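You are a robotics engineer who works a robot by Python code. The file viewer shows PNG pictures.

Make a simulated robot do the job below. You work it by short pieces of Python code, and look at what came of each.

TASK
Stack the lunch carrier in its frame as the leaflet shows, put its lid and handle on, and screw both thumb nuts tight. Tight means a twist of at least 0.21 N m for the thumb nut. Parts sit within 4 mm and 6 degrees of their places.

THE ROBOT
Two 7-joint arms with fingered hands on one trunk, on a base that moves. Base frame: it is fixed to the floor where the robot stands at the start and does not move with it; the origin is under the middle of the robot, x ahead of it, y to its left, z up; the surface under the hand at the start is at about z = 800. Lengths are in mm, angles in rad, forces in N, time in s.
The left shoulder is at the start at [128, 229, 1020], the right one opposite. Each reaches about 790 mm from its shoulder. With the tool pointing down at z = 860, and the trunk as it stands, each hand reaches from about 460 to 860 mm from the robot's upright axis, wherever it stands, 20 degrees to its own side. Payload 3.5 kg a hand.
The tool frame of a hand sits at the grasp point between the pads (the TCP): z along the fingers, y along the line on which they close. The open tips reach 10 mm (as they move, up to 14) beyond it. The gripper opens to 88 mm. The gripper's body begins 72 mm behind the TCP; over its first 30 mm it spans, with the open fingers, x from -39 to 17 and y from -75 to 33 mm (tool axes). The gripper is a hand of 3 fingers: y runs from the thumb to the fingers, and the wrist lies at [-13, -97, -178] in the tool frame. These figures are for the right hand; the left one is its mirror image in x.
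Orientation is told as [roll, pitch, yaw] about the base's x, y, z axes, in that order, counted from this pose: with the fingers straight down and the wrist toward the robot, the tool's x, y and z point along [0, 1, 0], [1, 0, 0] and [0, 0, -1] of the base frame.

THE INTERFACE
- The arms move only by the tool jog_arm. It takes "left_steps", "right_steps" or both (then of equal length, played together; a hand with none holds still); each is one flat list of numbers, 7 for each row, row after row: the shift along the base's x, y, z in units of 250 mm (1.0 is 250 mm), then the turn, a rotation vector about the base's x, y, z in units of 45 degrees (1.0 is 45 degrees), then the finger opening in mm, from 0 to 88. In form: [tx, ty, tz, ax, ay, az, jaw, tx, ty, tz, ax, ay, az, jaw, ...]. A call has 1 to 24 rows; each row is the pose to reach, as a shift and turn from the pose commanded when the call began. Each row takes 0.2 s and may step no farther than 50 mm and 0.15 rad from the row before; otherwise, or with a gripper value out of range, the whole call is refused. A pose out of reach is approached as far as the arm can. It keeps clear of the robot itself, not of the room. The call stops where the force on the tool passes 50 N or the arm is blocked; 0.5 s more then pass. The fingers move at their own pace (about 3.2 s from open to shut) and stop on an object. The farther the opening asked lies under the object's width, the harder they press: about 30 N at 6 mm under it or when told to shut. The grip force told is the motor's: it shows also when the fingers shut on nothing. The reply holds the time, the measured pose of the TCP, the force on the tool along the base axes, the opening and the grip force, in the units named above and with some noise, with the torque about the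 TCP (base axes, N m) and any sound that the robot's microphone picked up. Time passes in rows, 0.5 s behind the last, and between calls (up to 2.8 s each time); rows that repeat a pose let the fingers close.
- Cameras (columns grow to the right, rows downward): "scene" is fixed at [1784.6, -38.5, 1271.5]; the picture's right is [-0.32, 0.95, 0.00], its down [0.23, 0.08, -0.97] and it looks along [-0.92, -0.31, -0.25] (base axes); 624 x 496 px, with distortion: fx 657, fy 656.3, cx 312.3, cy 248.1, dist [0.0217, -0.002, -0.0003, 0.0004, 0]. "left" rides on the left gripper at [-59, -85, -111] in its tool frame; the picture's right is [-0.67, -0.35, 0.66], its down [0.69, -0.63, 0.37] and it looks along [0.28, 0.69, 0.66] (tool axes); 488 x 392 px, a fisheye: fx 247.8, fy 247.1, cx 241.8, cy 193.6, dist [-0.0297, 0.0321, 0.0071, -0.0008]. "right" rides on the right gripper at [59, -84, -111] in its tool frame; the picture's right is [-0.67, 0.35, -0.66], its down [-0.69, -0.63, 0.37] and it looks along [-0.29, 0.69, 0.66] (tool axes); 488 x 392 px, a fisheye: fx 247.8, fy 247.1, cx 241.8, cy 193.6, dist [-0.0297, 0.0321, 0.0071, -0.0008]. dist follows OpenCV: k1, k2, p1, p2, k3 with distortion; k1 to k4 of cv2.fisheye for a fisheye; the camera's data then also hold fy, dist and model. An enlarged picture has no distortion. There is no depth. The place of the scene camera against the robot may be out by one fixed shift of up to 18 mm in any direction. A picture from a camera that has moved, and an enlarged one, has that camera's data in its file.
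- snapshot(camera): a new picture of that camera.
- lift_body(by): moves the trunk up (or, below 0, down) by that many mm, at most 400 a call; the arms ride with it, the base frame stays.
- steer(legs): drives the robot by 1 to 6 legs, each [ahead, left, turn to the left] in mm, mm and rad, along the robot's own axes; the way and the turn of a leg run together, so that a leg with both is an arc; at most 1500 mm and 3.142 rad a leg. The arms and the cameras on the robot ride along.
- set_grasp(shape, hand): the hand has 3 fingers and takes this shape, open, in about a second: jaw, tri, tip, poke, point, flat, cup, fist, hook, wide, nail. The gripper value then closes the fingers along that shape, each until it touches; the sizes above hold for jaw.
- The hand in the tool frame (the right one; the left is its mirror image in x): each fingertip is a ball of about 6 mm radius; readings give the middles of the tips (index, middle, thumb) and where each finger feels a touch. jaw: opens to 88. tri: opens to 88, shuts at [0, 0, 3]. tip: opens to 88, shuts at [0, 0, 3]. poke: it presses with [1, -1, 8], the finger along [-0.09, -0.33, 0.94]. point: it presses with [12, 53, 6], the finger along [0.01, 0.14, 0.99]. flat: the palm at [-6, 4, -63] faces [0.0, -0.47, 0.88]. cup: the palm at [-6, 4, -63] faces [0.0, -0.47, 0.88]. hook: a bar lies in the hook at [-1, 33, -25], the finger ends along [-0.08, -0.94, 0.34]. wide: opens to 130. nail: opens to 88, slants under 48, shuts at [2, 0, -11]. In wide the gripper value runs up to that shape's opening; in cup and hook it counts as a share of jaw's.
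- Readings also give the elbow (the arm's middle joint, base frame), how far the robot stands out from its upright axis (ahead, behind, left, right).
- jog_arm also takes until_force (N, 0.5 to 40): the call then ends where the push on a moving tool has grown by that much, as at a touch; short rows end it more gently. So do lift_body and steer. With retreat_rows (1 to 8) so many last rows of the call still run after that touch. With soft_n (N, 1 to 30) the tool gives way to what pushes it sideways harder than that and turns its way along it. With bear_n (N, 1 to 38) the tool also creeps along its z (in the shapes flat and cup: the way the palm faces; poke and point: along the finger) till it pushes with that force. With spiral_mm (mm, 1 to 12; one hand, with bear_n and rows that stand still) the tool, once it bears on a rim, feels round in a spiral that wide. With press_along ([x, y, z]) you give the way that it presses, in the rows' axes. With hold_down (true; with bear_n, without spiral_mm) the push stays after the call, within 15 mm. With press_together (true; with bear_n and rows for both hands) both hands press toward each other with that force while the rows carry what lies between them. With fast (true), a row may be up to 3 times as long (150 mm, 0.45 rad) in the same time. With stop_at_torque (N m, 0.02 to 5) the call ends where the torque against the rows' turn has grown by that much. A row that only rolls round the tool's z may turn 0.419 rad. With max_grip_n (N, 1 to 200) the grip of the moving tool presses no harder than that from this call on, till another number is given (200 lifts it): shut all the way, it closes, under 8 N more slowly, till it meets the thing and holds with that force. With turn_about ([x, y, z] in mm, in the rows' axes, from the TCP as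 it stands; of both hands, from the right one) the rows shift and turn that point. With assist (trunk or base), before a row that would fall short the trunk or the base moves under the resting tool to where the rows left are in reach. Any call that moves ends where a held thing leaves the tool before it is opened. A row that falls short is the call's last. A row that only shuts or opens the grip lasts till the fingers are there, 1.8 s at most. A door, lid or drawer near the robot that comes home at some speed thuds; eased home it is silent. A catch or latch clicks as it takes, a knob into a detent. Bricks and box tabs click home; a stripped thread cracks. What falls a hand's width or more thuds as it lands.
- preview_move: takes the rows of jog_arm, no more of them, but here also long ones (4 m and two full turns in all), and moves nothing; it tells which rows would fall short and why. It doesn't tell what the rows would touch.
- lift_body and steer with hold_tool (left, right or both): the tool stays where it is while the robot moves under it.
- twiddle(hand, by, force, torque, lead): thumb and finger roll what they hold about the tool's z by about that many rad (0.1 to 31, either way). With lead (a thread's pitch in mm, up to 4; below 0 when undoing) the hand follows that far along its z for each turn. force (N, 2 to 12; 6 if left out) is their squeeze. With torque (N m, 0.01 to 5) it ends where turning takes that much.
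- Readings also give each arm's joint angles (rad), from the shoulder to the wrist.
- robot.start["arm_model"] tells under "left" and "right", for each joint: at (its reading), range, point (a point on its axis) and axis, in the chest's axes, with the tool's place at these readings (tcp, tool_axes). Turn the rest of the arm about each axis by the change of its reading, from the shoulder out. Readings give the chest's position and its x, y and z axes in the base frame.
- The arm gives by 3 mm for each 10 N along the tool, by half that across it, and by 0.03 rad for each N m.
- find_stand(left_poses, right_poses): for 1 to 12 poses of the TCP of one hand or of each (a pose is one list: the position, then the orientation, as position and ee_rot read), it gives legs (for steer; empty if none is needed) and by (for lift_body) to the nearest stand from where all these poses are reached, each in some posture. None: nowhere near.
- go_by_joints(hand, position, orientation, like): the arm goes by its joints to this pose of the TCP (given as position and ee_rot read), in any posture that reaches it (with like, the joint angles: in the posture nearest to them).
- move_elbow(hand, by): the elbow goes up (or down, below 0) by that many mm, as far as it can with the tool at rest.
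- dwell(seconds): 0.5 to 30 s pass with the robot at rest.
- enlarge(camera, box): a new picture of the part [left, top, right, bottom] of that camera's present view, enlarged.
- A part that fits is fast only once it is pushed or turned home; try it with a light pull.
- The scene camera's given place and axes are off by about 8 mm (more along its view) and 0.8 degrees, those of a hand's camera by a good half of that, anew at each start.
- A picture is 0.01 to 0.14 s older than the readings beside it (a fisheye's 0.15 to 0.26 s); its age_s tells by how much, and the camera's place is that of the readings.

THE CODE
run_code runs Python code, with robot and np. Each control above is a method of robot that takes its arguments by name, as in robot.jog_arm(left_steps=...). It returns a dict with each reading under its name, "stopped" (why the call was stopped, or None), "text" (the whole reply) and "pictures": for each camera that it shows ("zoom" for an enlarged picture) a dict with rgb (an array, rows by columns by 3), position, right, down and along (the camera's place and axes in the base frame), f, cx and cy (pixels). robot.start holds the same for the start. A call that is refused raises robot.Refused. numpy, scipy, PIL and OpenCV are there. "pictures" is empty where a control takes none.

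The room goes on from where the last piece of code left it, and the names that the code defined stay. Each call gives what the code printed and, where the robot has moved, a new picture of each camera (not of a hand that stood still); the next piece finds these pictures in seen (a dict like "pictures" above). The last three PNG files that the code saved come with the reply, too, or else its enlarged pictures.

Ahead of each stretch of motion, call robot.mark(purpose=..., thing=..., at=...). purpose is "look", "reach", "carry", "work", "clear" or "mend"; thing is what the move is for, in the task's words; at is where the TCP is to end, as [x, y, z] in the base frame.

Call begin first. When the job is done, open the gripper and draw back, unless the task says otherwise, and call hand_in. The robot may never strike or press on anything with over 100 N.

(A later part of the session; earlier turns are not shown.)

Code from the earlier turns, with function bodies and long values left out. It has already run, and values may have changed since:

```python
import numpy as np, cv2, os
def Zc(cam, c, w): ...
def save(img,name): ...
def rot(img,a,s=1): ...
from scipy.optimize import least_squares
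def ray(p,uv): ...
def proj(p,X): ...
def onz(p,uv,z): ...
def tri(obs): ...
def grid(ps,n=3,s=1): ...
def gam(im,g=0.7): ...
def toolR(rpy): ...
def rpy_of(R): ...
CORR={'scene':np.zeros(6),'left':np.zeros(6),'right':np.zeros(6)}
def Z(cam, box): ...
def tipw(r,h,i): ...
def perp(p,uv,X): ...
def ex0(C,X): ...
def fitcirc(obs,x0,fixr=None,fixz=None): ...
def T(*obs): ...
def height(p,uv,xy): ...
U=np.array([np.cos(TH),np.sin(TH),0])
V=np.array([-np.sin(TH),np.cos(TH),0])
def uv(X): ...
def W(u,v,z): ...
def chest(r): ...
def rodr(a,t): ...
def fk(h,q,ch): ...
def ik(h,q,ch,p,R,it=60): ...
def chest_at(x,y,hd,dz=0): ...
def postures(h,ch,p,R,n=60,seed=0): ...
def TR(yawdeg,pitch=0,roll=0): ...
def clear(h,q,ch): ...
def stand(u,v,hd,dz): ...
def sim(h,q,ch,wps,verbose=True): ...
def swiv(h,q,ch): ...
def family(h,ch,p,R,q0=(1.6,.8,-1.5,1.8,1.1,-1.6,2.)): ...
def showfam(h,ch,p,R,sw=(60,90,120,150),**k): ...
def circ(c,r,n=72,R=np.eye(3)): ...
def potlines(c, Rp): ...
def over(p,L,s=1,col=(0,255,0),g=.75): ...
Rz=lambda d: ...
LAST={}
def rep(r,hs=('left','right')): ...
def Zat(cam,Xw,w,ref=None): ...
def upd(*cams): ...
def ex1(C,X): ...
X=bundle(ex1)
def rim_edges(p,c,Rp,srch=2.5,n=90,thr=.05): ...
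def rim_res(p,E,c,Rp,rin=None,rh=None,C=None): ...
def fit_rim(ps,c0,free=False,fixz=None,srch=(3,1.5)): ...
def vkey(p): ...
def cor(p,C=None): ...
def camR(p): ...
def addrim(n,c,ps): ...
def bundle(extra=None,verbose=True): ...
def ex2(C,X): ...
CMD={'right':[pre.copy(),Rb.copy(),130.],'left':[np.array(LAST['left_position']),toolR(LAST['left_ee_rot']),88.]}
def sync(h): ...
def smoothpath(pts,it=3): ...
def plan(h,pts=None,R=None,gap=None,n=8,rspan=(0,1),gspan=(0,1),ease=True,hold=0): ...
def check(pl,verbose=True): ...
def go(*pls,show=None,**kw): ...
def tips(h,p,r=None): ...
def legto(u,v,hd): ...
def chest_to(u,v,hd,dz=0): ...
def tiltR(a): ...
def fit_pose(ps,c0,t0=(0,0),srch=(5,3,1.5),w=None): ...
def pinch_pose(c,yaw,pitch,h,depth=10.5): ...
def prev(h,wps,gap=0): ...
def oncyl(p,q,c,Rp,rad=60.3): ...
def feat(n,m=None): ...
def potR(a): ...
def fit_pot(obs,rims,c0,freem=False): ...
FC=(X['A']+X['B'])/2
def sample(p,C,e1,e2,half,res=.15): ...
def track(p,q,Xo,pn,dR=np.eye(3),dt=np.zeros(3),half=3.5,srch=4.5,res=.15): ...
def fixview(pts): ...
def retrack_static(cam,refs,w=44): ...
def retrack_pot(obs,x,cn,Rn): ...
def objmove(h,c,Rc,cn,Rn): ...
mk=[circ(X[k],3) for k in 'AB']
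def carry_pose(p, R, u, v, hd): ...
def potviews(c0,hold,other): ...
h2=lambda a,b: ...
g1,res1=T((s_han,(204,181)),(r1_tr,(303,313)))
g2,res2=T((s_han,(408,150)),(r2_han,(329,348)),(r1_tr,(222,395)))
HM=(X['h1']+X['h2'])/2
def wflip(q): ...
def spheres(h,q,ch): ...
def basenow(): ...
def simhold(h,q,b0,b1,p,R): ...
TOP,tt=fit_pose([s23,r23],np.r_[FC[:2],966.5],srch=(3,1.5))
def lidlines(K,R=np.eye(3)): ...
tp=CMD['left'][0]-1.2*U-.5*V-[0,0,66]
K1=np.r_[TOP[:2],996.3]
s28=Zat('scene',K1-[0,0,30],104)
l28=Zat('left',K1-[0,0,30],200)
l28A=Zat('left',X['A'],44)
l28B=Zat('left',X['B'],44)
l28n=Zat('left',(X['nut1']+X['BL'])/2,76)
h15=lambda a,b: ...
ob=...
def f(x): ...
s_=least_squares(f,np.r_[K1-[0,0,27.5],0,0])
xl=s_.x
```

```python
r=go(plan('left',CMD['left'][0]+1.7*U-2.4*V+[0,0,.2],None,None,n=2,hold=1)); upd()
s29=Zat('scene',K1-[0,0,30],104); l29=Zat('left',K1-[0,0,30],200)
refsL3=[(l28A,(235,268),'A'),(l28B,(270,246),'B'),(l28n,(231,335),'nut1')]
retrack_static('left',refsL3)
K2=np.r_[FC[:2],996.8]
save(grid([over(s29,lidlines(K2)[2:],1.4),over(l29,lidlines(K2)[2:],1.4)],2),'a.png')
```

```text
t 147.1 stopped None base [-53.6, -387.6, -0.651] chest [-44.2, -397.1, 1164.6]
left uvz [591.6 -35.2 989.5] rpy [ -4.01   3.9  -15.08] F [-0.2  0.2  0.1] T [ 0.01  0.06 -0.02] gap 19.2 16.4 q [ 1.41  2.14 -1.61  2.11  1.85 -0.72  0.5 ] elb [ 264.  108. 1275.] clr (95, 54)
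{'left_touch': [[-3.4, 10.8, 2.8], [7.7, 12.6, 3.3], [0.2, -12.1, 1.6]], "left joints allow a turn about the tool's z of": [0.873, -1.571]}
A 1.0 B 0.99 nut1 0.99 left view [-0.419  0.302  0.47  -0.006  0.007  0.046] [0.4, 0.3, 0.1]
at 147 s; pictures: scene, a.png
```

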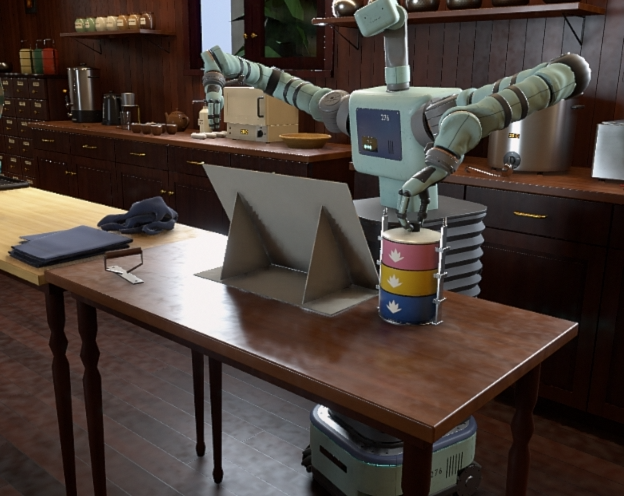

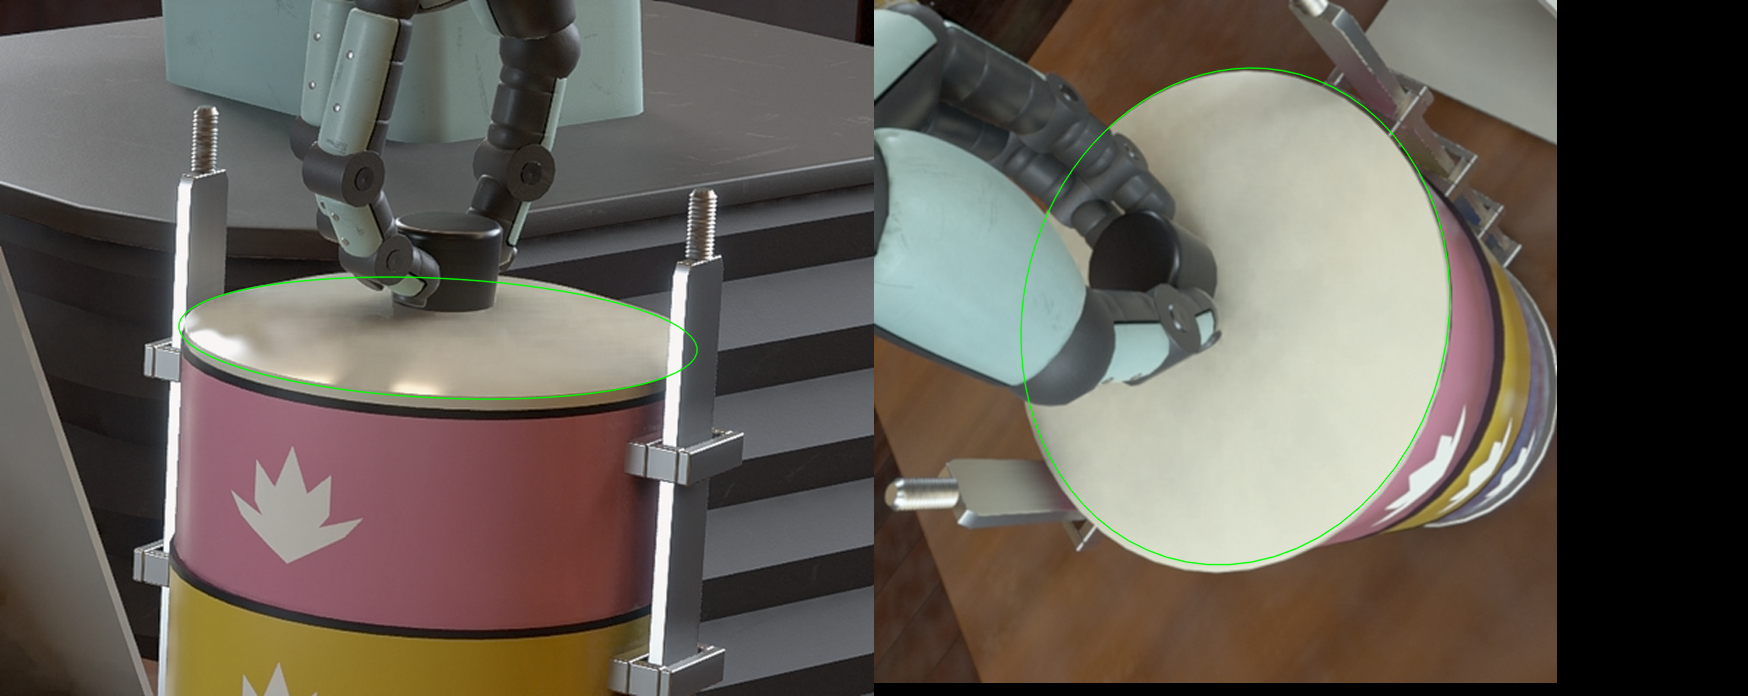

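```python
HY=79.3; GH=np.r_[HM[:2],857.7]; N2=X['nut2'].copy()
qRn=np.array(LAST['right_joint angles']); qLn=np.array(LAST['left_joint angles'])
for SH in [(110,-640,45),(110,-600,50),(110,-680,35)]:
    cH=chest_to(*SH); print('==',SH,'right after drive',uv(fk('right',qRn,cH)[0]).round())
    q=sim('right',qRn,cH,[(GH+[0,0,270],TR(HY)),(GH+[0,0,3],TR(HY)),(GH+[0,0,300],TR(HY))])
    q=sim('left',qLn,chest(LAST),[(W(592,-34,1080),TR(-15)),(W(520,-330,1130),TR(-45))])
    print('left after drive',uv(fk('left',q,cH)[0]).round())
    q=sim('left',q,cH,[(W(430,-640,1050),TR(-10)),(N2+[0,0,100],TR(-10)),(N2,TR(-10))])
for SD in [(60,-34,0),(80,-34,15)]:
    cD=chest_to(*SD); print('==',SD)
    showfam('right',cD,W(592,-34,1060),TR(90),sw=(50,75,100)); showfam('left',cD,W(592,34,1025),TR(-10),sw=(50,75,100)); showfam('right',cD,W(592,-102,1025),TR(0),sw=(50,75,100)); showfam('right',cD,X['nut1'],TR(0),sw=(50,75,100)); showfam('right',cD,N2,TR(-25),sw=(50,75,100))
```

```text
== (110, -640, 45) right after drive [ 643. -569. 1132.]
right [ 831. -682. 1128.] q [ 1.03  1.71 -0.69  1.18  2.62 -1.62 -0.3 ] elb [ 580. -910. 1233.] clear [ 55 454] err 0.000
right [ 831. -682.  861.] q [ 0.57  1.47 -0.77  1.18  2.5  -0.98 -0.85] elb [ 587. -909. 1132.] clear [164 582] err 0.000
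right [ 831. -682. 1158.] q [ 1.14  1.68 -0.68  1.13  2.62 -1.75 -0.22] elb [ 585. -901. 1237.] clear [164 582] err 0.000
left [ 592.  -34. 1080.] q [ 1.5   2.23 -1.41  2.13  1.99 -0.98  0.56] elb [ 237.  113. 1279.] clear [95 54] err 0.000
left [ 520. -330. 1130.] q [ 1.75  1.51 -1.11  2.36  1.98 -1.38  1.24] elb [ 429.   32. 1279.] clear [64 69] err 0.000
left after drive [ 279. -250. 1130.]
left [ 430. -640. 1050.] q [ 2.1   0.1  -1.29  1.9   1.6  -1.45  1.86] elb [ 271. -335. 1277.] clear [187 330] err 0.000
left [ 495. -661.  919.] q [ 1.86 -0.17 -1.52  1.53  1.27 -1.26  1.72] elb [ 296. -376. 1176.] clear [ 99 388] err 0.000
left [ 495. -661.  819.] q [ 1.67 -0.28 -1.72  1.37  1.05 -1.11  1.73] elb [ 290. -394. 1113.] clear [ 78 382] err 0.000
== (110, -600, 50) right after drive [ 634. -482. 1132.]
right [ 831. -682. 1128.] q [ 1.65  1.98 -1.56  1.22  2.83 -1.53 -0.53] elb [ 559. -879. 1269.] clear [ 54 377] err 0.000
right [ 831. -682.  861.] q [ 0.25  1.63 -0.67  1.21  2.82 -0.92 -1.11] elb [ 585. -874. 1165.] clear [154 568] err 0.165
right [ 831. -682. 1158.] q [-0.28  1.89  0.52  1.06  2.83 -1.71 -0.39] elb [ 565. -873. 1259.] clear [164 582] err 0.000
left [ 592.  -34. 1080.] q [ 1.5   2.23 -1.41  2.13  1.99 -0.98  0.56] elb [ 237.  113. 1279.] clear [95 54] err 0.000
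left [ 520. -330. 1130.] q [ 1.75  1.51 -1.11  2.36  1.98 -1.38  1.24] elb [ 429.   32. 1279.] clear [64 69] err 0.000
left after drive [ 244. -197. 1130.]
left [ 430. -640. 1050.] q [ 2.18 -0.07 -1.25  1.76  1.61 -1.43  1.82] elb [ 262. -338. 1277.] clear [187 336] err 0.000
left [ 495. -661.  919.] q [ 1.96 -0.36 -1.5   1.36  1.32 -1.19  1.66] elb [ 281. -385. 1180.] clear [ 99 405] err 0.000
left [ 495. -661.  819.] q [ 1.63 -0.37 -1.7   1.28  1.1  -1.17  1.67] elb [ 269. -365. 1100.] clear [ 29 376] err 0.182
== (110, -680, 35) right after drive [ 647. -702. 1132.]
right [ 831. -682. 1128.] q [ 1.38  1.27 -0.75  1.01  2.38 -1.74 -0.16] elb [ 592. -915. 1207.] clear [112 571] err 0.000
right [ 831. -682.  861.] q [ 0.89  1.07 -0.71  0.99  2.14 -1.2  -0.62] elb [ 578. -920. 1080.] clear [164 582] err 0.000
right [ 831. -682. 1158.] q [ 1.46  1.26 -0.76  0.94  2.41 -1.83 -0.13] elb [ 593. -904. 1222.] clear [164 582] err 0.000
left [ 592.  -34. 1080.] q [ 1.5   2.23 -1.41  2.13  1.99 -0.98  0.56] elb [ 237.  113. 1279.] clear [95 54] err 0.000
left [ 520. -330. 1130.] q [ 1.75  1.51 -1.11  2.36  1.98 -1.38  1.24] elb [ 429.   32. 1279.] clear [64 69] err 0.000
left after drive [ 344. -325. 1130.]
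left [ 430. -640. 1050.] q [ 2.02  0.35 -1.33  2.09  1.61 -1.52  1.97] elb [ 298. -331. 1280.] clear [187 332] err 0.000
left [ 495. -661.  919.] q [ 1.75  0.11 -1.54  1.76  1.24 -1.37  1.84] elb [ 327. -364. 1172.] clear [ 99 358] err 0.000
left [ 495. -661.  819.] q [ 1.56  0.01 -1.7   1.61  0.98 -1.25  1.84] elb [ 321. -377. 1103.] clear [ 78 349] err 0.000
== (60, -34, 0)
right [ 592.  -34. 1060.] 23
   sw 52 [ 1.36  0.45 -0.58  1.32  2.09 -1.89  0.02] m 0.77 (98, 54)
   sw 75 [ 1.52  0.63 -0.94  1.33  2.26 -1.55 -0.15] m 0.61 (98, 54)
   sw 101 [ 1.79  0.74 -1.41  1.34  2.54 -1.21 -0.41] m 0.33 (98, 54)
left [ 592.   34. 1025.] 35
   sw 51 [ 1.12  0.53 -0.57  1.87  1.44 -2.24  1.64] m 0.62 (165, 17)
   sw 74 [ 1.34  0.77 -0.91  1.88  1.5  -1.88  1.68] m 0.63 (165, 17)
   sw 105 [ 1.78  0.93 -1.49  1.89  1.52 -1.38  1.71] m 0.62 (165, 17)
right [ 592. -102. 1025.] 35
   sw 50 [ 1.14  0.46 -0.58  1.84  1.46 -2.41  1.88] m 0.45 (36, 16)
   sw 74 [ 1.36  0.71 -0.92  1.86  1.52 -2.05  1.92] m 0.66 (36, 16)
   sw 105 [ 1.79  0.87 -1.48  1.87  1.56 -1.53  1.94] m 0.65 (36, 16)
right [ 472. -104.  819.] 30
   sw 49 [ 0.64  0.52 -0.95  2.1   0.81 -2.03  1.88] m 0.41 (39, 69)
   sw 78 [ 1.04  0.7  -1.37  2.11  0.96 -1.87  2.25] m 0.40 (39, 69)
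   sw 100 [ 1.4   0.7  -1.74  2.11  1.   -1.67  2.48] m 0.40 (39, 69)
right [ 495. -661.  819.] 57
   sw 46 [ 0.13  0.84  0.41  1.39  1.09 -1.29  0.42] m 1.13 (88, 473)
   sw 75 [ 0.04  1.15  0.07  1.38  1.23 -0.99  0.58] m 1.13 (88, 473)
   sw 101 [ 0.1   1.42 -0.33  1.38  1.32 -0.69  0.71] m 1.13 (88, 473)
== (80, -34, 15)
right [ 592.  -34. 1060.] 28
   sw 52 [ 1.08  0.79 -0.39  1.75  2.14 -1.94  0.28] m 0.72 (93, 54)
   sw 77 [ 1.29  1.06 -0.8   1.76  2.21 -1.48  0.06] m 0.65 (98, 54)
   sw 97 [ 1.62  1.2  -1.29  1.78  2.35 -1.14 -0.17] m 0.51 (98, 54)
left [ 592.   34. 1025.] 34
   sw 48 [ 1.25  0.23 -0.67  1.66  1.32 -2.11  1.45] m 0.63 (165, 17)
   sw 74 [ 1.48  0.46 -1.    1.67  1.44 -1.77  1.53] m 0.84 (165, 17)
   sw 104 [ 1.83  0.59 -1.45  1.68  1.53 -1.32  1.57] m 0.83 (165, 17)
right [ 592. -102. 1025.] 24
   sw 53 [ 0.93  0.76 -0.42  2.19  1.88 -2.8   2.38] m 0.06 (36, 17)
   sw 74 [ 1.13  1.04 -0.73  2.2   1.71 -2.27  2.22] m 0.32 (36, 17)
   sw 98 [ 1.57  1.25 -1.29  2.21  1.61 -1.79  2.18] m 0.30 (36, 17)
right [ 472. -104.  819.] 29
   sw 48 [ 0.37  0.7  -0.82  2.36  0.8  -2.2   2.08] m 0.16 (39, 69)
   sw 74 [ 0.76  0.92 -1.23  2.37  0.96 -2.11  2.47] m 0.14 (39, 69)
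   sw 103 [ 1.3   0.95 -1.81  2.37  1.   -1.89  2.82] m 0.14 (39, 69)
right [ 495. -661.  819.] 0
at 147 s; pictures: none, as the robot has not moved
```

```python
SH=(110,-680,35)
robot.mark(purpose='clear',thing='lid',at=W(520,-330,1130).tolist())
r=go(plan('left',None,None,40,n=1)); assert r['left_finger_gap']>30
pl=plan('left',[W(590,-36,1100),W(520,-330,1135)],TR(-45),44,n=12,rspan=(.15,1)); check(pl)
pr=plan('right',None,None,46,n=12,gspan=(0,.05))
r=go(pl,pr); assert r['stopped'] is None
robot.mark(purpose='reach',thing='handle (right hand) and the far thumb nut (left hand)',at=(GH+[0,0,3]).tolist())
r=rep(robot.steer(legs=[legto(*SH)])); assert r['stopped'] is None
r=rep(robot.set_grasp(shape='tip',hand='left')); print(r['left_fingertips'])
sync('left'); sync('right'); CMD['left'][2]=88
pr=plan('right',[GH+[-40,0,240],GH+[0,0,130],GH+[0,0,45]],TR(HY),46,n=15,hold=3,rspan=(0,.7)); check(pr)
pl=plan('left',[W(440,-655,1030),N2+[0,0,90],N2+[0,0,35]],TR(-10),46,n=15,hold=3,rspan=(0,.7),gspan=(0,.05)); check(pl)
upd(); save(over(Zat('scene',K1-[0,0,30],104),mk,1.4),'a.png')
```

```text
t 148.5 stopped None base [-53.5, -387.6, -0.651] chest [-43.9, -397.1, 1164.6]
left uvz [591.9 -35.1 989.1] rpy [ -4.01   3.9  -15.08] F [-0.3  0.5  0.2] T [-0.02  0.   -0.03] gap 39.2 0.1 q [ 1.41  2.14 -1.61  2.11  1.85 -0.71  0.5 ] elb [ 264.  108. 1275.] clr (94, 53)
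{'left_mean force': [-0.12, 0.11, 0.45], 'right_mean force': [-0.41, -0.01, 0.02], "left joints allow a turn about the tool's z of": [0.873, -1.571]}
left step 41.0 0.067 clear [70 53] err 0.000 [ 1.76  1.51 -1.1   2.36  2.01 -1.4   1.24] | every row is in reach
t 151.4 stopped None base [-53.6, -387.6, -0.651] chest [-43.6, -397.9, 1163.9]
left uvz [ 518.1 -331.3 1133.5] rpy [  0.06   0.   -44.94] F [0.3 0.4 1. ] T [-0.02  0.    0.  ] gap 43.0 0.0 q [ 1.77  1.52 -1.1   2.37  2.01 -1.39  1.25] elb [ 427.   32. 1282.] clr (139, 253)
right uvz [ 428.7 -807.7 1128.4] rpy [ 0.34 -0.46 39.98] F [0.  0.  0.2] T [-0.04 -0.02  0.02] gap 45.3 0.0 q [ 1.04  1.79 -0.61  1.91  2.59 -1.37 -0.11] elb [  84. -917. 1249.] clr (307, 687)
{"left joints allow a turn about the tool's z of": [1.396, -1.92], "right joints allow a turn about the tool's z of": [1.92, -0.524]}
t 154.1 stopped None base [-156.7, -684.0, 0.206] chest [-148.7, -677.5, 1164.2]
left uvz [ 346.3 -339.7 1134.5] rpy [-0.11  0.06  4.22] F [-1.   0.9  0.4] T [-0.01  0.03 -0.01] gap 43.0 0.1 q [ 1.77  1.52 -1.1   2.37  2.01 -1.39  1.25] elb [  13. -176. 1282.] clr (283, 336)
right uvz [ 647.3 -717.1 1128.9] rpy [ 0.46 -0.4  89.19] F [0. 0. 0.] T [-0.02 -0.01 -0.01] gap 45.3 0.0 q [ 1.04  1.79 -0.61  1.91  2.59 -1.37 -0.11] elb [  505. -1055.  1250.] clr (132, 585)
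t 155.0 stopped None base [-156.7, -683.8, 0.206] chest [-148.6, -677.9, 1165.2]
left uvz [ 348.1 -340.  1135.2] rpy [ 0.   -0.06  4.22] F [ 0.5 -0.3  0.5] T [-0.02 -0.01  0.  ] gap 80.6 0.0 q [ 1.77  1.52 -1.1   2.37  2.01 -1.39  1.25] elb [  13. -176. 1282.] clr (284, 336)
right uvz [ 648.4 -718.2 1128.7] rpy [ 0.46 -0.4  89.19] F [-0.6 -0.4  0.8] T [-0.01 -0.03 -0.01] gap 45.3 0.1 q [ 1.04  1.79 -0.61  1.91  2.59 -1.37 -0.11] elb [  505. -1055.  1250.] clr (132, 585)
[[-0.3, 47.2, 3.5], [8.0, -2.7, -36.6], [0.0, -49.6, 2.1]]
right step 29.0 0.021 clear [119 582] err 0.000 [ 0.98  1.1  -0.74  1.02  2.16 -1.26 -0.53] | every row is in reach
left step 43.8 0.03 clear [ 83 336] err 0.000 [ 1.6   0.09 -1.63  1.7   1.05 -1.31  1.83] | every row is in reach
at 156 s; pictures: scene, right, left, a.png
```

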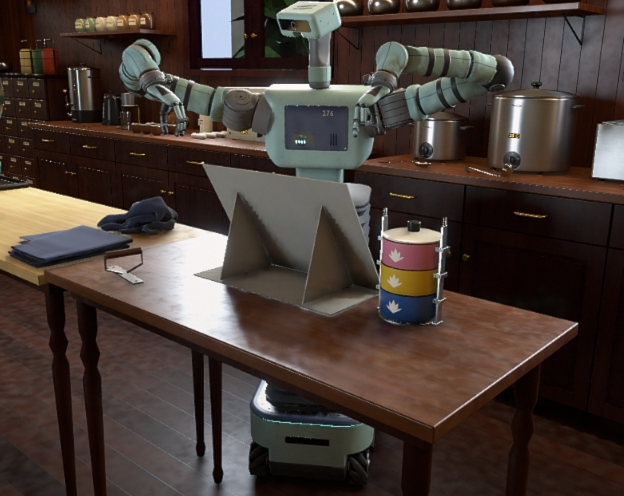

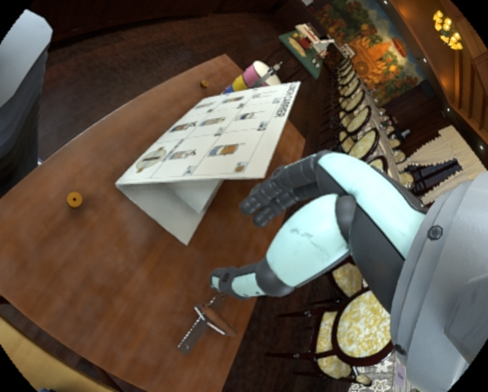

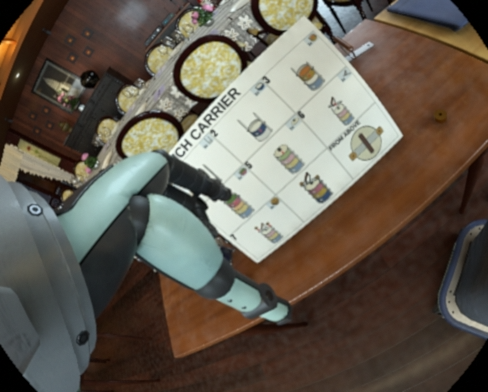

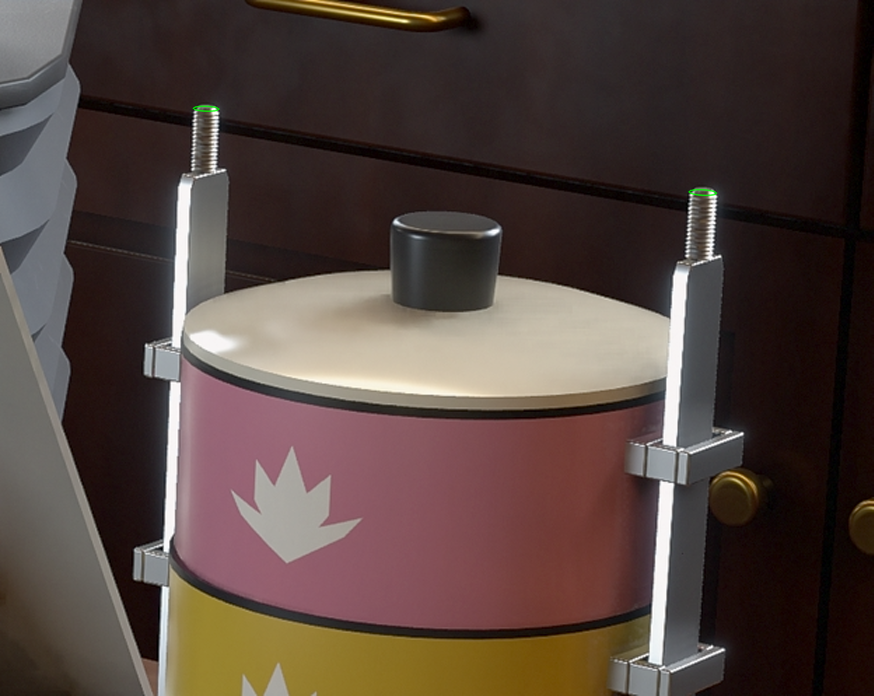

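```python
r30_n=Zat('right',N2,44); r30_h=Zat('right',HM,90)
r=go(pl,pr); upd(); st31=dict(LAST); print(r['left_fingertips'],r['right_fingertips'])
def nutlines(c,R=np.eye(3)): return [circ(c,14.2,R=R),circ(c,3.2,R=R),circ(c-R@[0,0,12],14.2,R=R)]
hl=[circ(X['h1'],3.7),circ(X['h2'],3.7),np.array([g1,g2])]
l31=Zat('left',N2+[0,0,12],130); r31=Zat('right',HM+[0,0,30],200); s31=Zat('scene',GH,104); l31n=Zat('left',N2,56)
save(grid([over(l31,nutlines(N2)+tips('left',l31)),gam(l31n['rgb']),over(r30_n,nutlines(N2))]),'a.png'); save(grid([over(r31,hl+tips('right',r31),1.4),over(s31,hl+tips('right',s31),1.4)],2),'b.png')
```

```text
t 162.4 stopped None base [-156.7, -683.8, 0.206] chest [-147.3, -679.2, 1164.1]
left uvz [ 493.  -660.1  852.4] rpy [ 0.06  0.06 -9.93] F [-0.6 -0.2  0.9] T [ 0.03 -0.02  0.04] gap 45.6 0.1 q [ 1.6   0.09 -1.63  1.73  1.05 -1.33  1.86] elb [ 321. -368. 1125.] clr (85, 347)
right uvz [ 831.6 -681.6  901.9] rpy [-0.17 -0.11 79.34] F [-0.5  0.9  0.6] T [-0.03  0.03  0.01] gap 45.3 0.1 q [ 0.97  1.12 -0.74  1.07  2.15 -1.24 -0.51] elb [ 582. -934. 1104.] clr (180, 580)
{'left_mean force': [0.37, -0.07, -0.06], 'right_mean force': [-0.14, -0.03, 0.15], "left joints allow a turn about the tool's z of": [0.698, -0.873], "right joints allow a turn about the tool's z of": [2.618, -0.524]}
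[[0.8, 27.8, 3.0], [6.6, -3.5, -39.0], [-0.2, -29.7, 3.0]] [[5.2, 28.9, 3.3], [-9.2, 29.3, 2.7], [0.3, -30.1, 2.2]]
at 162 s; pictures: scene, right, left, a.png, b.png
```

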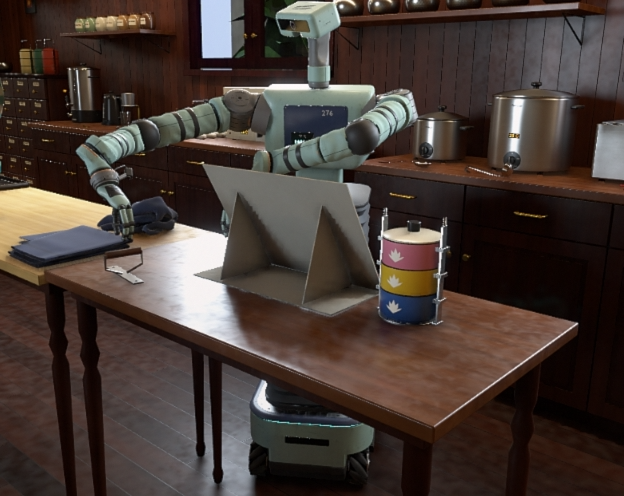

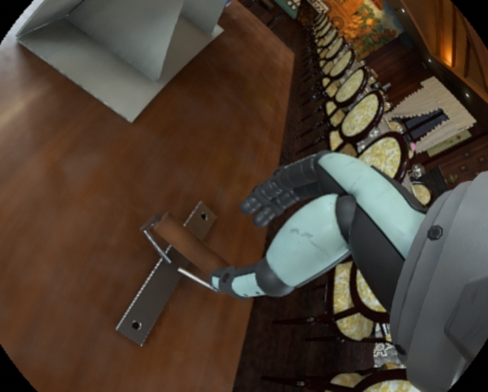

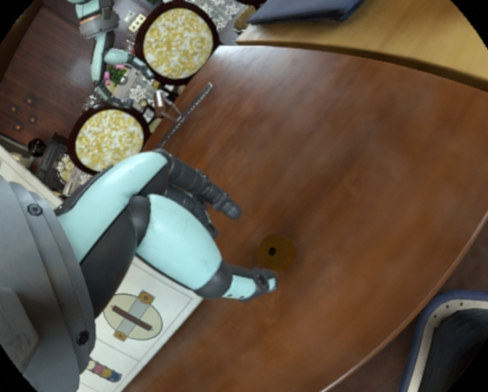

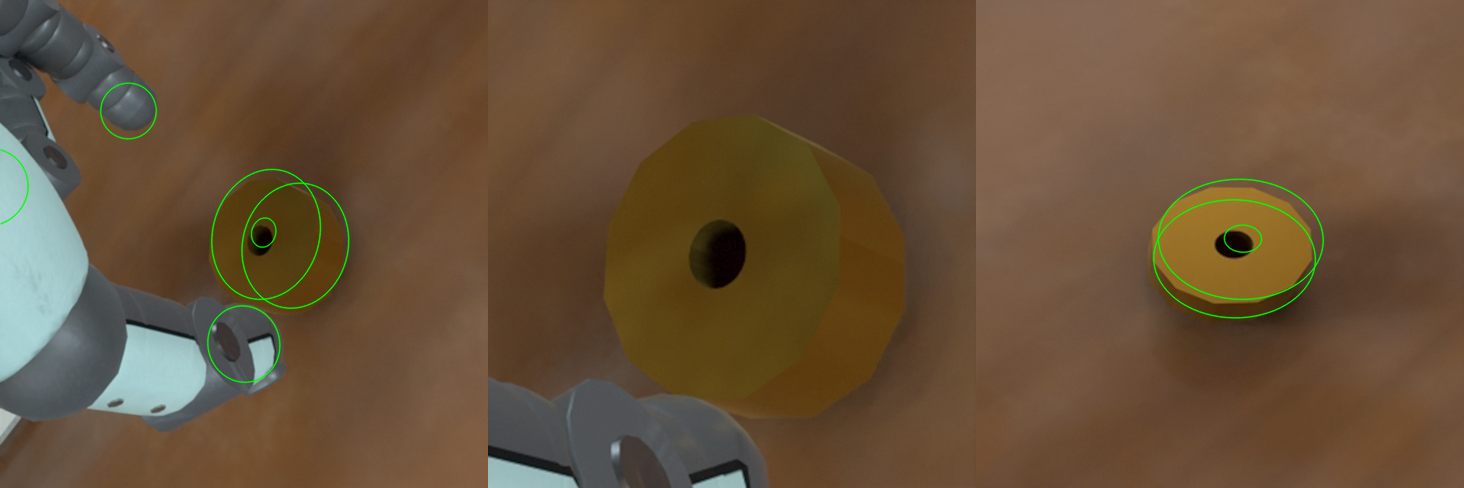

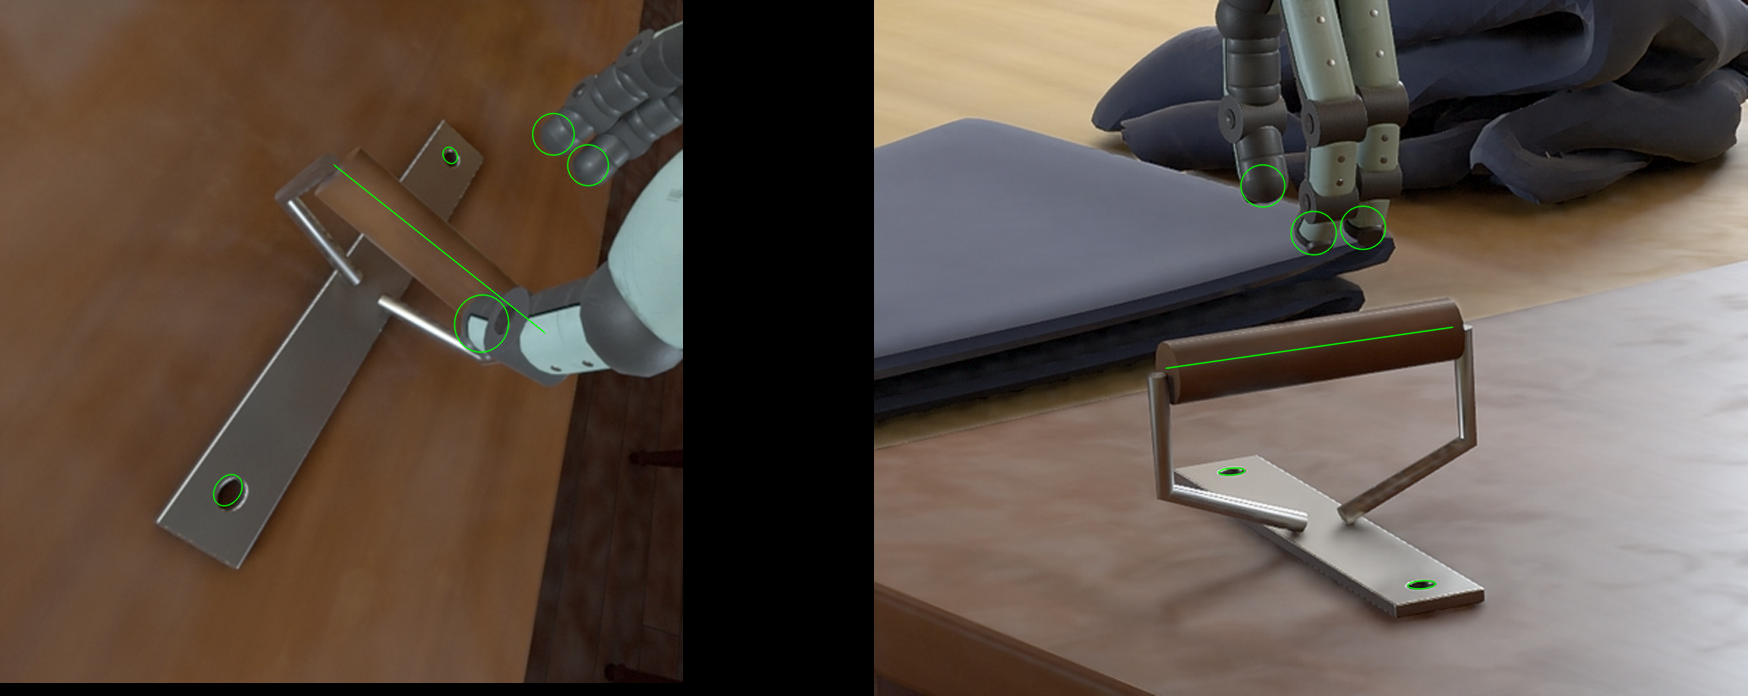

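```python
CORR[vkey(l31n)]=np.array([-.4,-.6,-.4,0,0,0])
n_l=onz(cor(l31n),(229,254),818.6); n_r=onz(cor(r30_n),(258,244),818.6); print(uv(n_l),uv(n_r),uv(N2))
vs=uv(onz(cor(l31n),[(268,114),(318,147),(349,207),(116,298),(152,162),(204,122),(313,357),(261,399)],818.6)-n_l); an=np.degrees(np.arctan2(vs[:,1],vs[:,0])); print(an%30,np.hypot(vs[:,0],vs[:,1]))
for h,p in(('left',l31),('right',r31)): Rt=toolR(LAST[h+'_ee_rot']); print(h,(p['position']-LAST[h+'_position'])@Rt, uv(np.array(LAST[h+'_position'])-CMD[h][0]))
```

```text
[ 495.019 -658.949  818.6  ] [ 495.058 -662.763  818.6  ] [ 495.115 -660.72   818.568]
[29.559  0.557  1.114  1.009  0.841  1.139  0.172  3.069] [14.361 13.983 13.984 14.213 14.351 14.279 14.127 14.485]
left [ -59.703  -84.396 -112.975] [-2.149  0.618 -1.168]
right [  58.323  -83.161 -110.942] [ 0.214  0.692 -0.8  ]
at 162 s; pictures: none, as the robot has not moved
```

```python
for h in ('left','right'): CMD[h][0]+=(np.array(LAST[h+'_position'])-CMD[h][0])*.7
RN=TR(-14); tn=W(495,-659.3,812.8)-RN@[.2,-.7,3]; th=np.r_[HM[:2],856.8]-TR(HY)@[-1,0,3]
r=go(plan('left',tn,RN,46,n=4,rspan=(0,.6)),plan('right',th,TR(HY),46,n=4),until_force=5); assert r['stopped'] is None
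r=go(plan('left',None,None,0,n=1,hold=2),plan('right',None,None,0,n=1,hold=2),max_grip_n=16); print(r['left_fingertips'],r['right_fingertips'])
assert r['left_finger_gap']>20 and r['right_finger_gap']>10
robot.mark(purpose='carry',thing='handle onto the studs; the thumb nut comes along',at=[float(FC[0]),float(FC[1]),1057])
r=go(plan('left',CMD['left'][0]+[0,0,35],None,None,n=4,hold=2),plan('right',CMD['right'][0]+[0,0,35],None,None,n=4,hold=2)); print(r['left_fingertips'],r['right_fingertips'])
upd(); up=np.array([0,0,35.])
l32=Zat('left',n_l+up,110); r32=Zat('right',HM+[0,0,50],230); s32=Zat('scene',GH+up,104)
save(grid([over(l32,nutlines(n_l+up)),over(r32,[l+up for l in hl]),over(s32,[l+up for l in hl])]),'a.png')
```

```text
t 164.4 stopped None base [-156.7, -683.8, 0.206] chest [-147.5, -679.4, 1164.1]
left uvz [ 495.  -659.8  815.4] rpy [ -0.17   0.29 -14.17] F [-0.2  0.  -0.4] T [-0.    0.03  0.01] gap 45.6 0.0 q [ 1.52  0.08 -1.68  1.66  0.95 -1.21  1.74] elb [ 313. -368. 1098.] clr (79, 345)
right uvz [ 828.7 -682.7  861.4] rpy [-0.17 -0.17 79.34] F [-0.   0.1 -0.4] T [-0.01  0.02  0.  ] gap 45.3 0.2 q [ 0.91  1.06 -0.73  1.01  2.12 -1.18 -0.59] elb [ 575. -930. 1082.] clr (197, 581)
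{"left joints allow a turn about the tool's z of": [0.698, -1.047], "right joints allow a turn about the tool's z of": [2.793, -0.349]}
t 166.6 stopped None base [-156.8, -683.8, 0.206] chest [-147.6, -679.3, 1164.1]
left uvz [ 495.  -659.8  815.6] rpy [ -0.17   0.29 -14.17] F [ 0.1  0.1 -0.7] T [ 0.    0.   -0.03] gap 18.4 16.1 q [ 1.52  0.08 -1.68  1.66  0.95 -1.21  1.74] elb [ 313. -368. 1098.] clr (80, 345)
right uvz [ 828.7 -682.9  861.8] rpy [-0.17 -0.11 79.34] F [ 0.4 -0.1  0.1] T [-0.03 -0.02 -0.01] gap 9.7 16.0 q [ 0.92  1.06 -0.73  1.01  2.12 -1.18 -0.59] elb [ 578. -931. 1082.] clr (197, 580)
{'left_mean force': [0.15, 0.09, 0.23], 'left_touch': [[0.3, 12.2, 3.4], None, [-0.2, -14.6, 3.0]], 'right_mean force': [0.08, -0.06, 0.17], 'right_touch': [[4.9, 6.9, 3.5], [-8.8, 7.6, 3.9], [-0.3, -10.7, 3.3]], "left joints allow a turn about the tool's z of": [0.698, -1.047], "right joints allow a turn about the tool's z of": [2.793, -0.349]}
[[0.3, 15.3, 4.7], [6.8, -2.9, -45.8], [0.0, -19.2, 1.8]] [[4.4, 10.5, 3.8], [-8.6, 11.0, 4.1], [0.1, -15.4, 2.4]]
Traceback (most recent call last):
  File "code78", line 5, in <module>
    assert r['left_finger_gap']>20 and r['right_finger_gap']>10
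           ^^^^^^^^^^^^^^^^^^^^^^^^^^^^^^^^^^^^^^^^^^^^^^^^^^^^
AssertionError
at 167 s; pictures: scene, right, left
```

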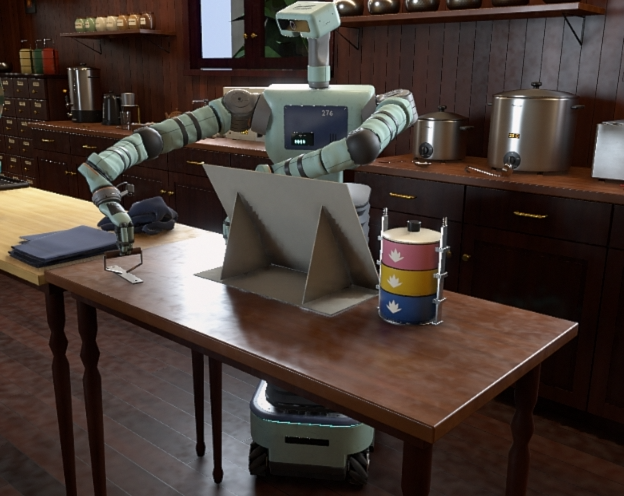

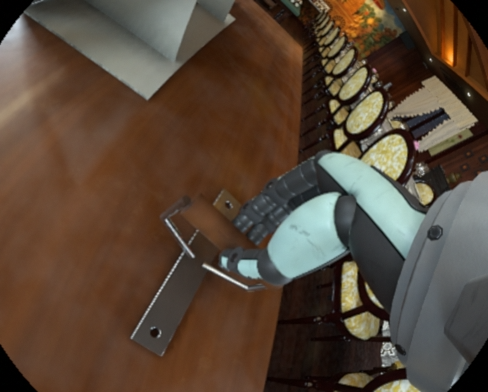

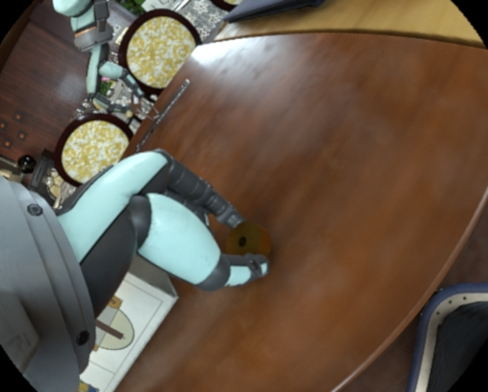

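```python
upd(); l32a=Zat('left',n_l,70)
robot.mark(purpose='carry',thing='handle onto the studs; the thumb nut comes along',at=[float(FC[0]),float(FC[1]),1057])
r=go(plan('left',CMD['left'][0]+[0,0,35],None,None,n=4,hold=2),plan('right',CMD['right'][0]+[0,0,35],None,None,n=4,hold=2)); print(r['left_fingertips'],r['right_fingertips'])
upd(); up=np.array([0,0,35.])
l32=Zat('left',n_l+up,70); r32=Zat('right',HM+[0,0,50],230); s32=Zat('scene',GH+up,104)
save(grid([over(l32a,nutlines(n_l)),over(l32,nutlines(n_l+up)),over(r32,[l+up for l in hl]),over(s32,[l+up for l in hl])],2),'a.png')
```

```text
t 168.0 stopped None base [-156.7, -683.8, 0.206] chest [-146.4, -678.7, 1164.7]
left uvz [ 494.5 -659.9  849.6] rpy [ -0.17   0.29 -14.17] F [ 0.  -0.5 -0.5] T [-0.02  0.    0.  ] gap 18.0 16.2 q [ 1.6   0.11 -1.64  1.72  1.03 -1.25  1.76] elb [ 321. -364. 1127.] clr (84, 344)
right uvz [ 828.8 -681.9  896.1] rpy [-0.06 -0.11 79.45] F [ 0.7 -0.  -2.7] T [0.01 0.04 0.  ] gap 9.2 16.4 q [ 0.95  1.11 -0.73  1.07  2.14 -1.23 -0.51] elb [ 577. -935. 1100.] clr (182, 581)
{'left_mean force': [-0.53, 0.08, -0.69], 'left_touch': [[-1.2, 11.4, 4.5], None, [0.1, -15.1, 3.9]], 'right_mean force': [0.02, -0.14, -0.77], 'right_touch': [[5.7, 6.7, 3.8], [-9.8, 7.3, 4.3], [0.7, -10.7, 3.9]], "left joints allow a turn about the tool's z of": [0.698, -0.873], "right joints allow a turn about the tool's z of": [2.618, -0.524]}
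[[0.3, 15.3, 4.7], [6.8, -2.0, -49.6], [0.7, -19.4, 2.0]] [[4.4, 10.5, 3.8], [-10.6, 9.8, 3.8], [0.1, -15.4, 2.4]]
at 168 s; pictures: scene, right, left, a.png
```

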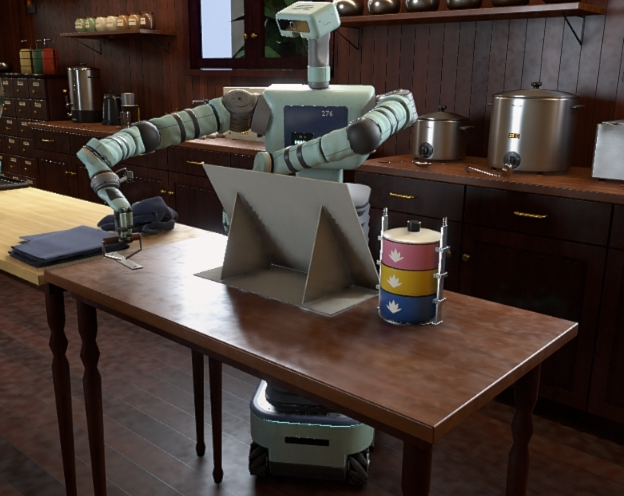

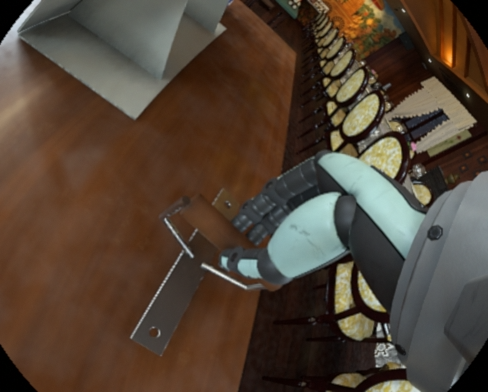

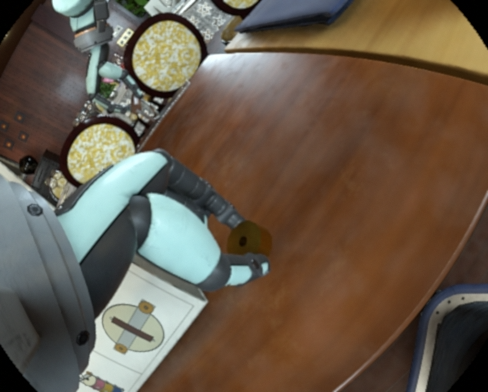

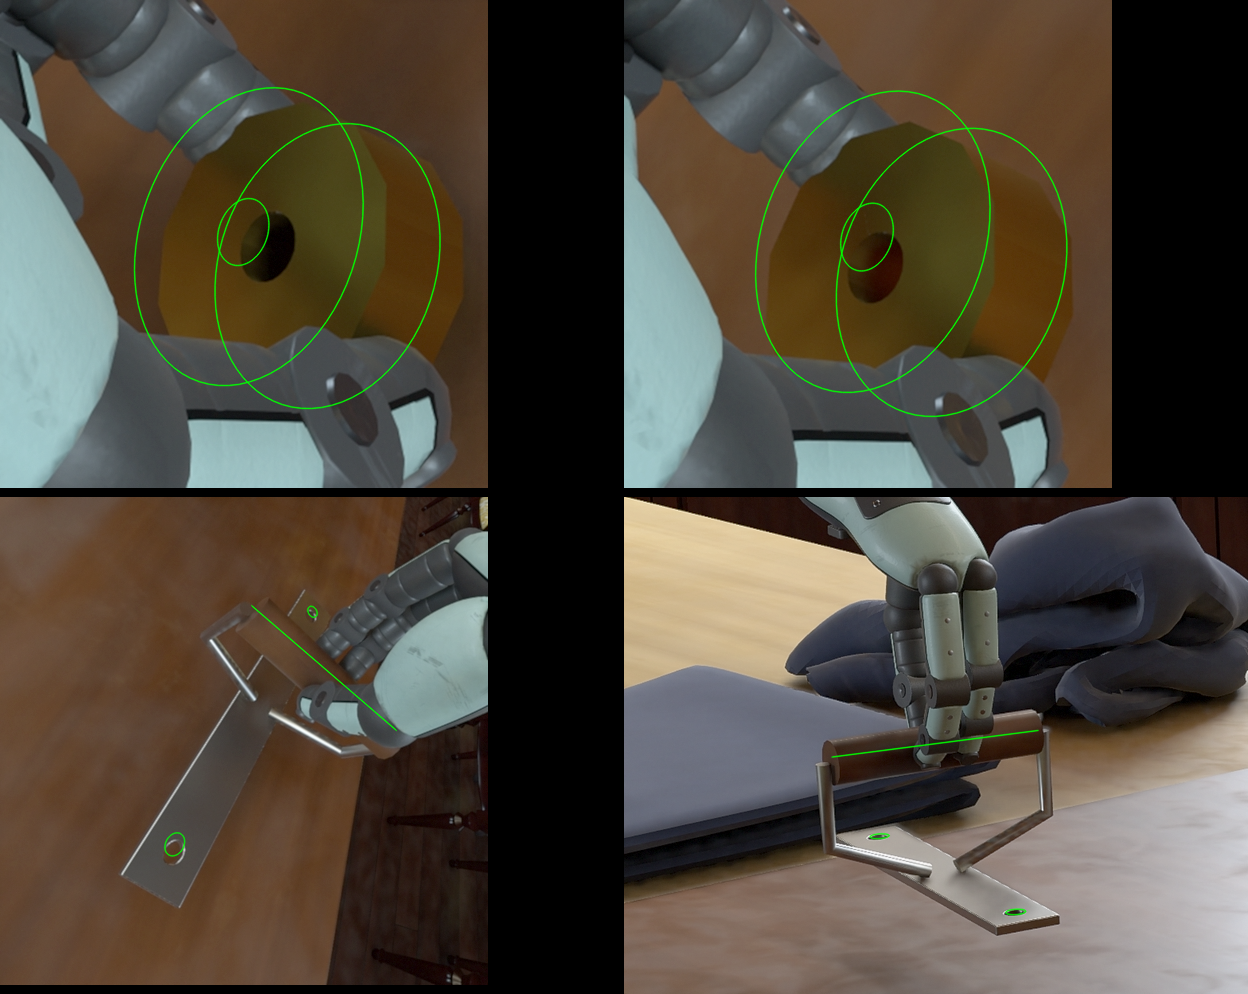

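```python
SD=(70,-34,8)
rp,rR=carry_pose(W(592,-34,1168),TR(90),*SD); lp,lR=carry_pose(W(595,200,1105),TR(-55),*SD); print(uv(rp),uv(lp))
pr=plan('right',[W(810,-690,1170),rp],rR,None,n=17,rspan=(.3,1)); check(pr)
pl=plan('left',[W(470,-655,1020),W(460,-500,1100),lp],lR,None,n=17,rspan=(.2,1)); check(pl)
```

```text
[ 583.492 -462.142 1168.   ] [ 483.119 -250.741 1105.   ]
right step 41.9 0.07 clear [ 92 360] err 0.000 [ 1.63  0.87 -0.84  1.43  2.44 -1.73  0.08] | every row is in reach
left step 43.7 0.025 clear [ 84 193] err 0.000 [ 1.55  1.11 -1.05  1.54  2.28 -1.39  0.06] | every row is in reach
at 168 s; pictures: scene
```

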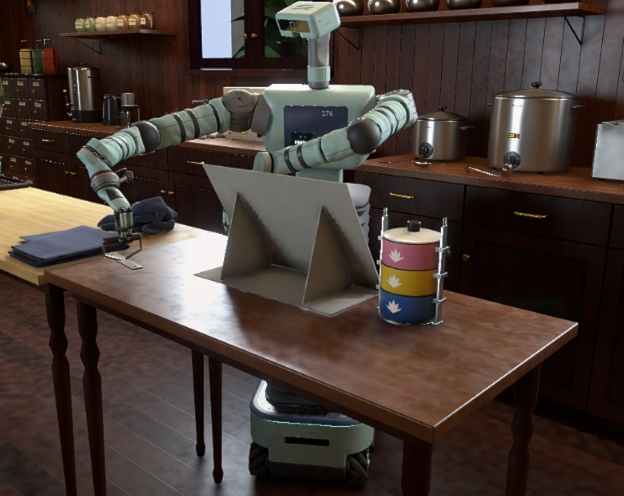

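```python
r=go(pl,pr); assert r['stopped'] is None and r['left_finger_gap']>14 and r['right_finger_gap']>6
r=rep(robot.steer(legs=[legto(*SD)])); assert r['stopped'] is None and r['left_finger_gap']>14 and r['right_finger_gap']>6
sync('left'); sync('right')
pr=plan('right',[W(590,-33,1130),W(590,-33,1086)],TR(90),None,n=6,hold=3); r=go(pr); upd()
def handle_views():
    d=dict(s=Zat('scene',FC+[0,0,20],104),sA=Zat('scene',X['A']+[0,0,5],40),sB=Zat('scene',X['B']+[0,0,5],40),rA=Zat('right',X['A']+[0,0,5],70),rB=Zat('right',X['B']+[0,0,5],50),lA=Zat('left',X['A']+[0,0,5],40),lB=Zat('left',X['B']+[0,0,5],44))
    save(gam(grid([d['sA'],d['sB']],2)),'a.png'); save(gam(grid([d[k] for k in('rA','rB','lA','lB')],2)),'b.png'); return d
dh=handle_views()
```

```text
t 172.6 stopped None base [-156.7, -683.8, 0.206] chest [-147.2, -676.9, 1163.9]
left uvz [ 484.1 -250.9 1104.4] rpy [  0.11   0.17 -28.66] F [0.6 0.  0.4] T [ 0.02 -0.01 -0.03] gap 20.9 15.4 q [ 1.56  1.12 -1.04  1.55  2.27 -1.39  0.08] elb [ 123. -170. 1219.] clr (150, 195)
right uvz [ 584.6 -462.4 1170.6] rpy [ -0.11   0.11 116.01] F [-0.1 -0.1 -1.2] T [-0.02  0.02  0.01] gap 9.1 16.4 q [ 1.64  0.89 -0.85  1.44  2.45 -1.72  0.09] elb [ 594. -799. 1225.] clr (127, 363)
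{'left_touch': [[-5.7, 11.4, 4.3], None, [4.0, -14.2, 2.5]], 'right_touch': [[5.0, 7.3, 3.8], [-10.3, 7.1, 3.7], [0.6, -11.1, 2.8]], "left joints allow a turn about the tool's z of": [0.873, -2.618], "right joints allow a turn about the tool's z of": [2.793, -0.524]}
t 176.5 stopped None base [55.3, -44.7, -0.258] chest [63.2, -48.4, 1163.6]
left uvz [ 594.7  202.3 1105.6] rpy [  0.29   0.23 -55.36] F [ 0.5 -0.7 -0.4] T [ 0.02 -0.02  0.02] gap 21.6 16.0 q [ 1.56  1.12 -1.04  1.55  2.27 -1.39  0.08] elb [ 310.  439. 1216.] clr (317, 165)
right uvz [ 589.   -32.4 1170.2] rpy [-0.17  0.   89.19] F [-0.7  0.2 -1.2] T [ 0.01  0.01 -0.01] gap 10.2 16.1 q [ 1.64  0.89 -0.85  1.44  2.45 -1.72  0.09] elb [ 447. -339. 1228.] clr (152, 156)
{'left_touch': [[-8.1, 12.2, 3.9], None, [-4.7, -14.3, 3.2]], 'right_touch': [[6.2, 6.5, 3.9], [-8.7, 6.4, 4.3], [1.7, -11.4, 2.3]]}
t 178.3 stopped None base [55.2, -44.9, -0.258] chest [64.3, -48.1, 1163.6]
right uvz [ 591.6  -30.1 1086.2] rpy [ 0.11  0.17 90.11] F [-0.8 -0.1 -0.5] T [ 0.01 -0.01 -0.03] gap 10.2 16.2 q [ 1.45  0.88 -0.85  1.55  2.29 -1.59 -0.  ] elb [ 447. -355. 1171.] clr (112, 76)
{'left_mean force': [0.08, 0.18, -0.49], 'left_touch': [[-1.4, 11.5, 2.6], None, [-6.3, -14.1, 1.4]], 'right_mean force': [0.2, 0.45, -1.73], 'right_touch': [[6.8, 6.1, 4.4], [-9.5, 5.8, 3.7], [1.9, -12.3, 3.3]], "right joints allow a turn about the tool's z of": [2.793, -0.698]}
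at 178 s; pictures: scene, right, left, a.png, b.png
```

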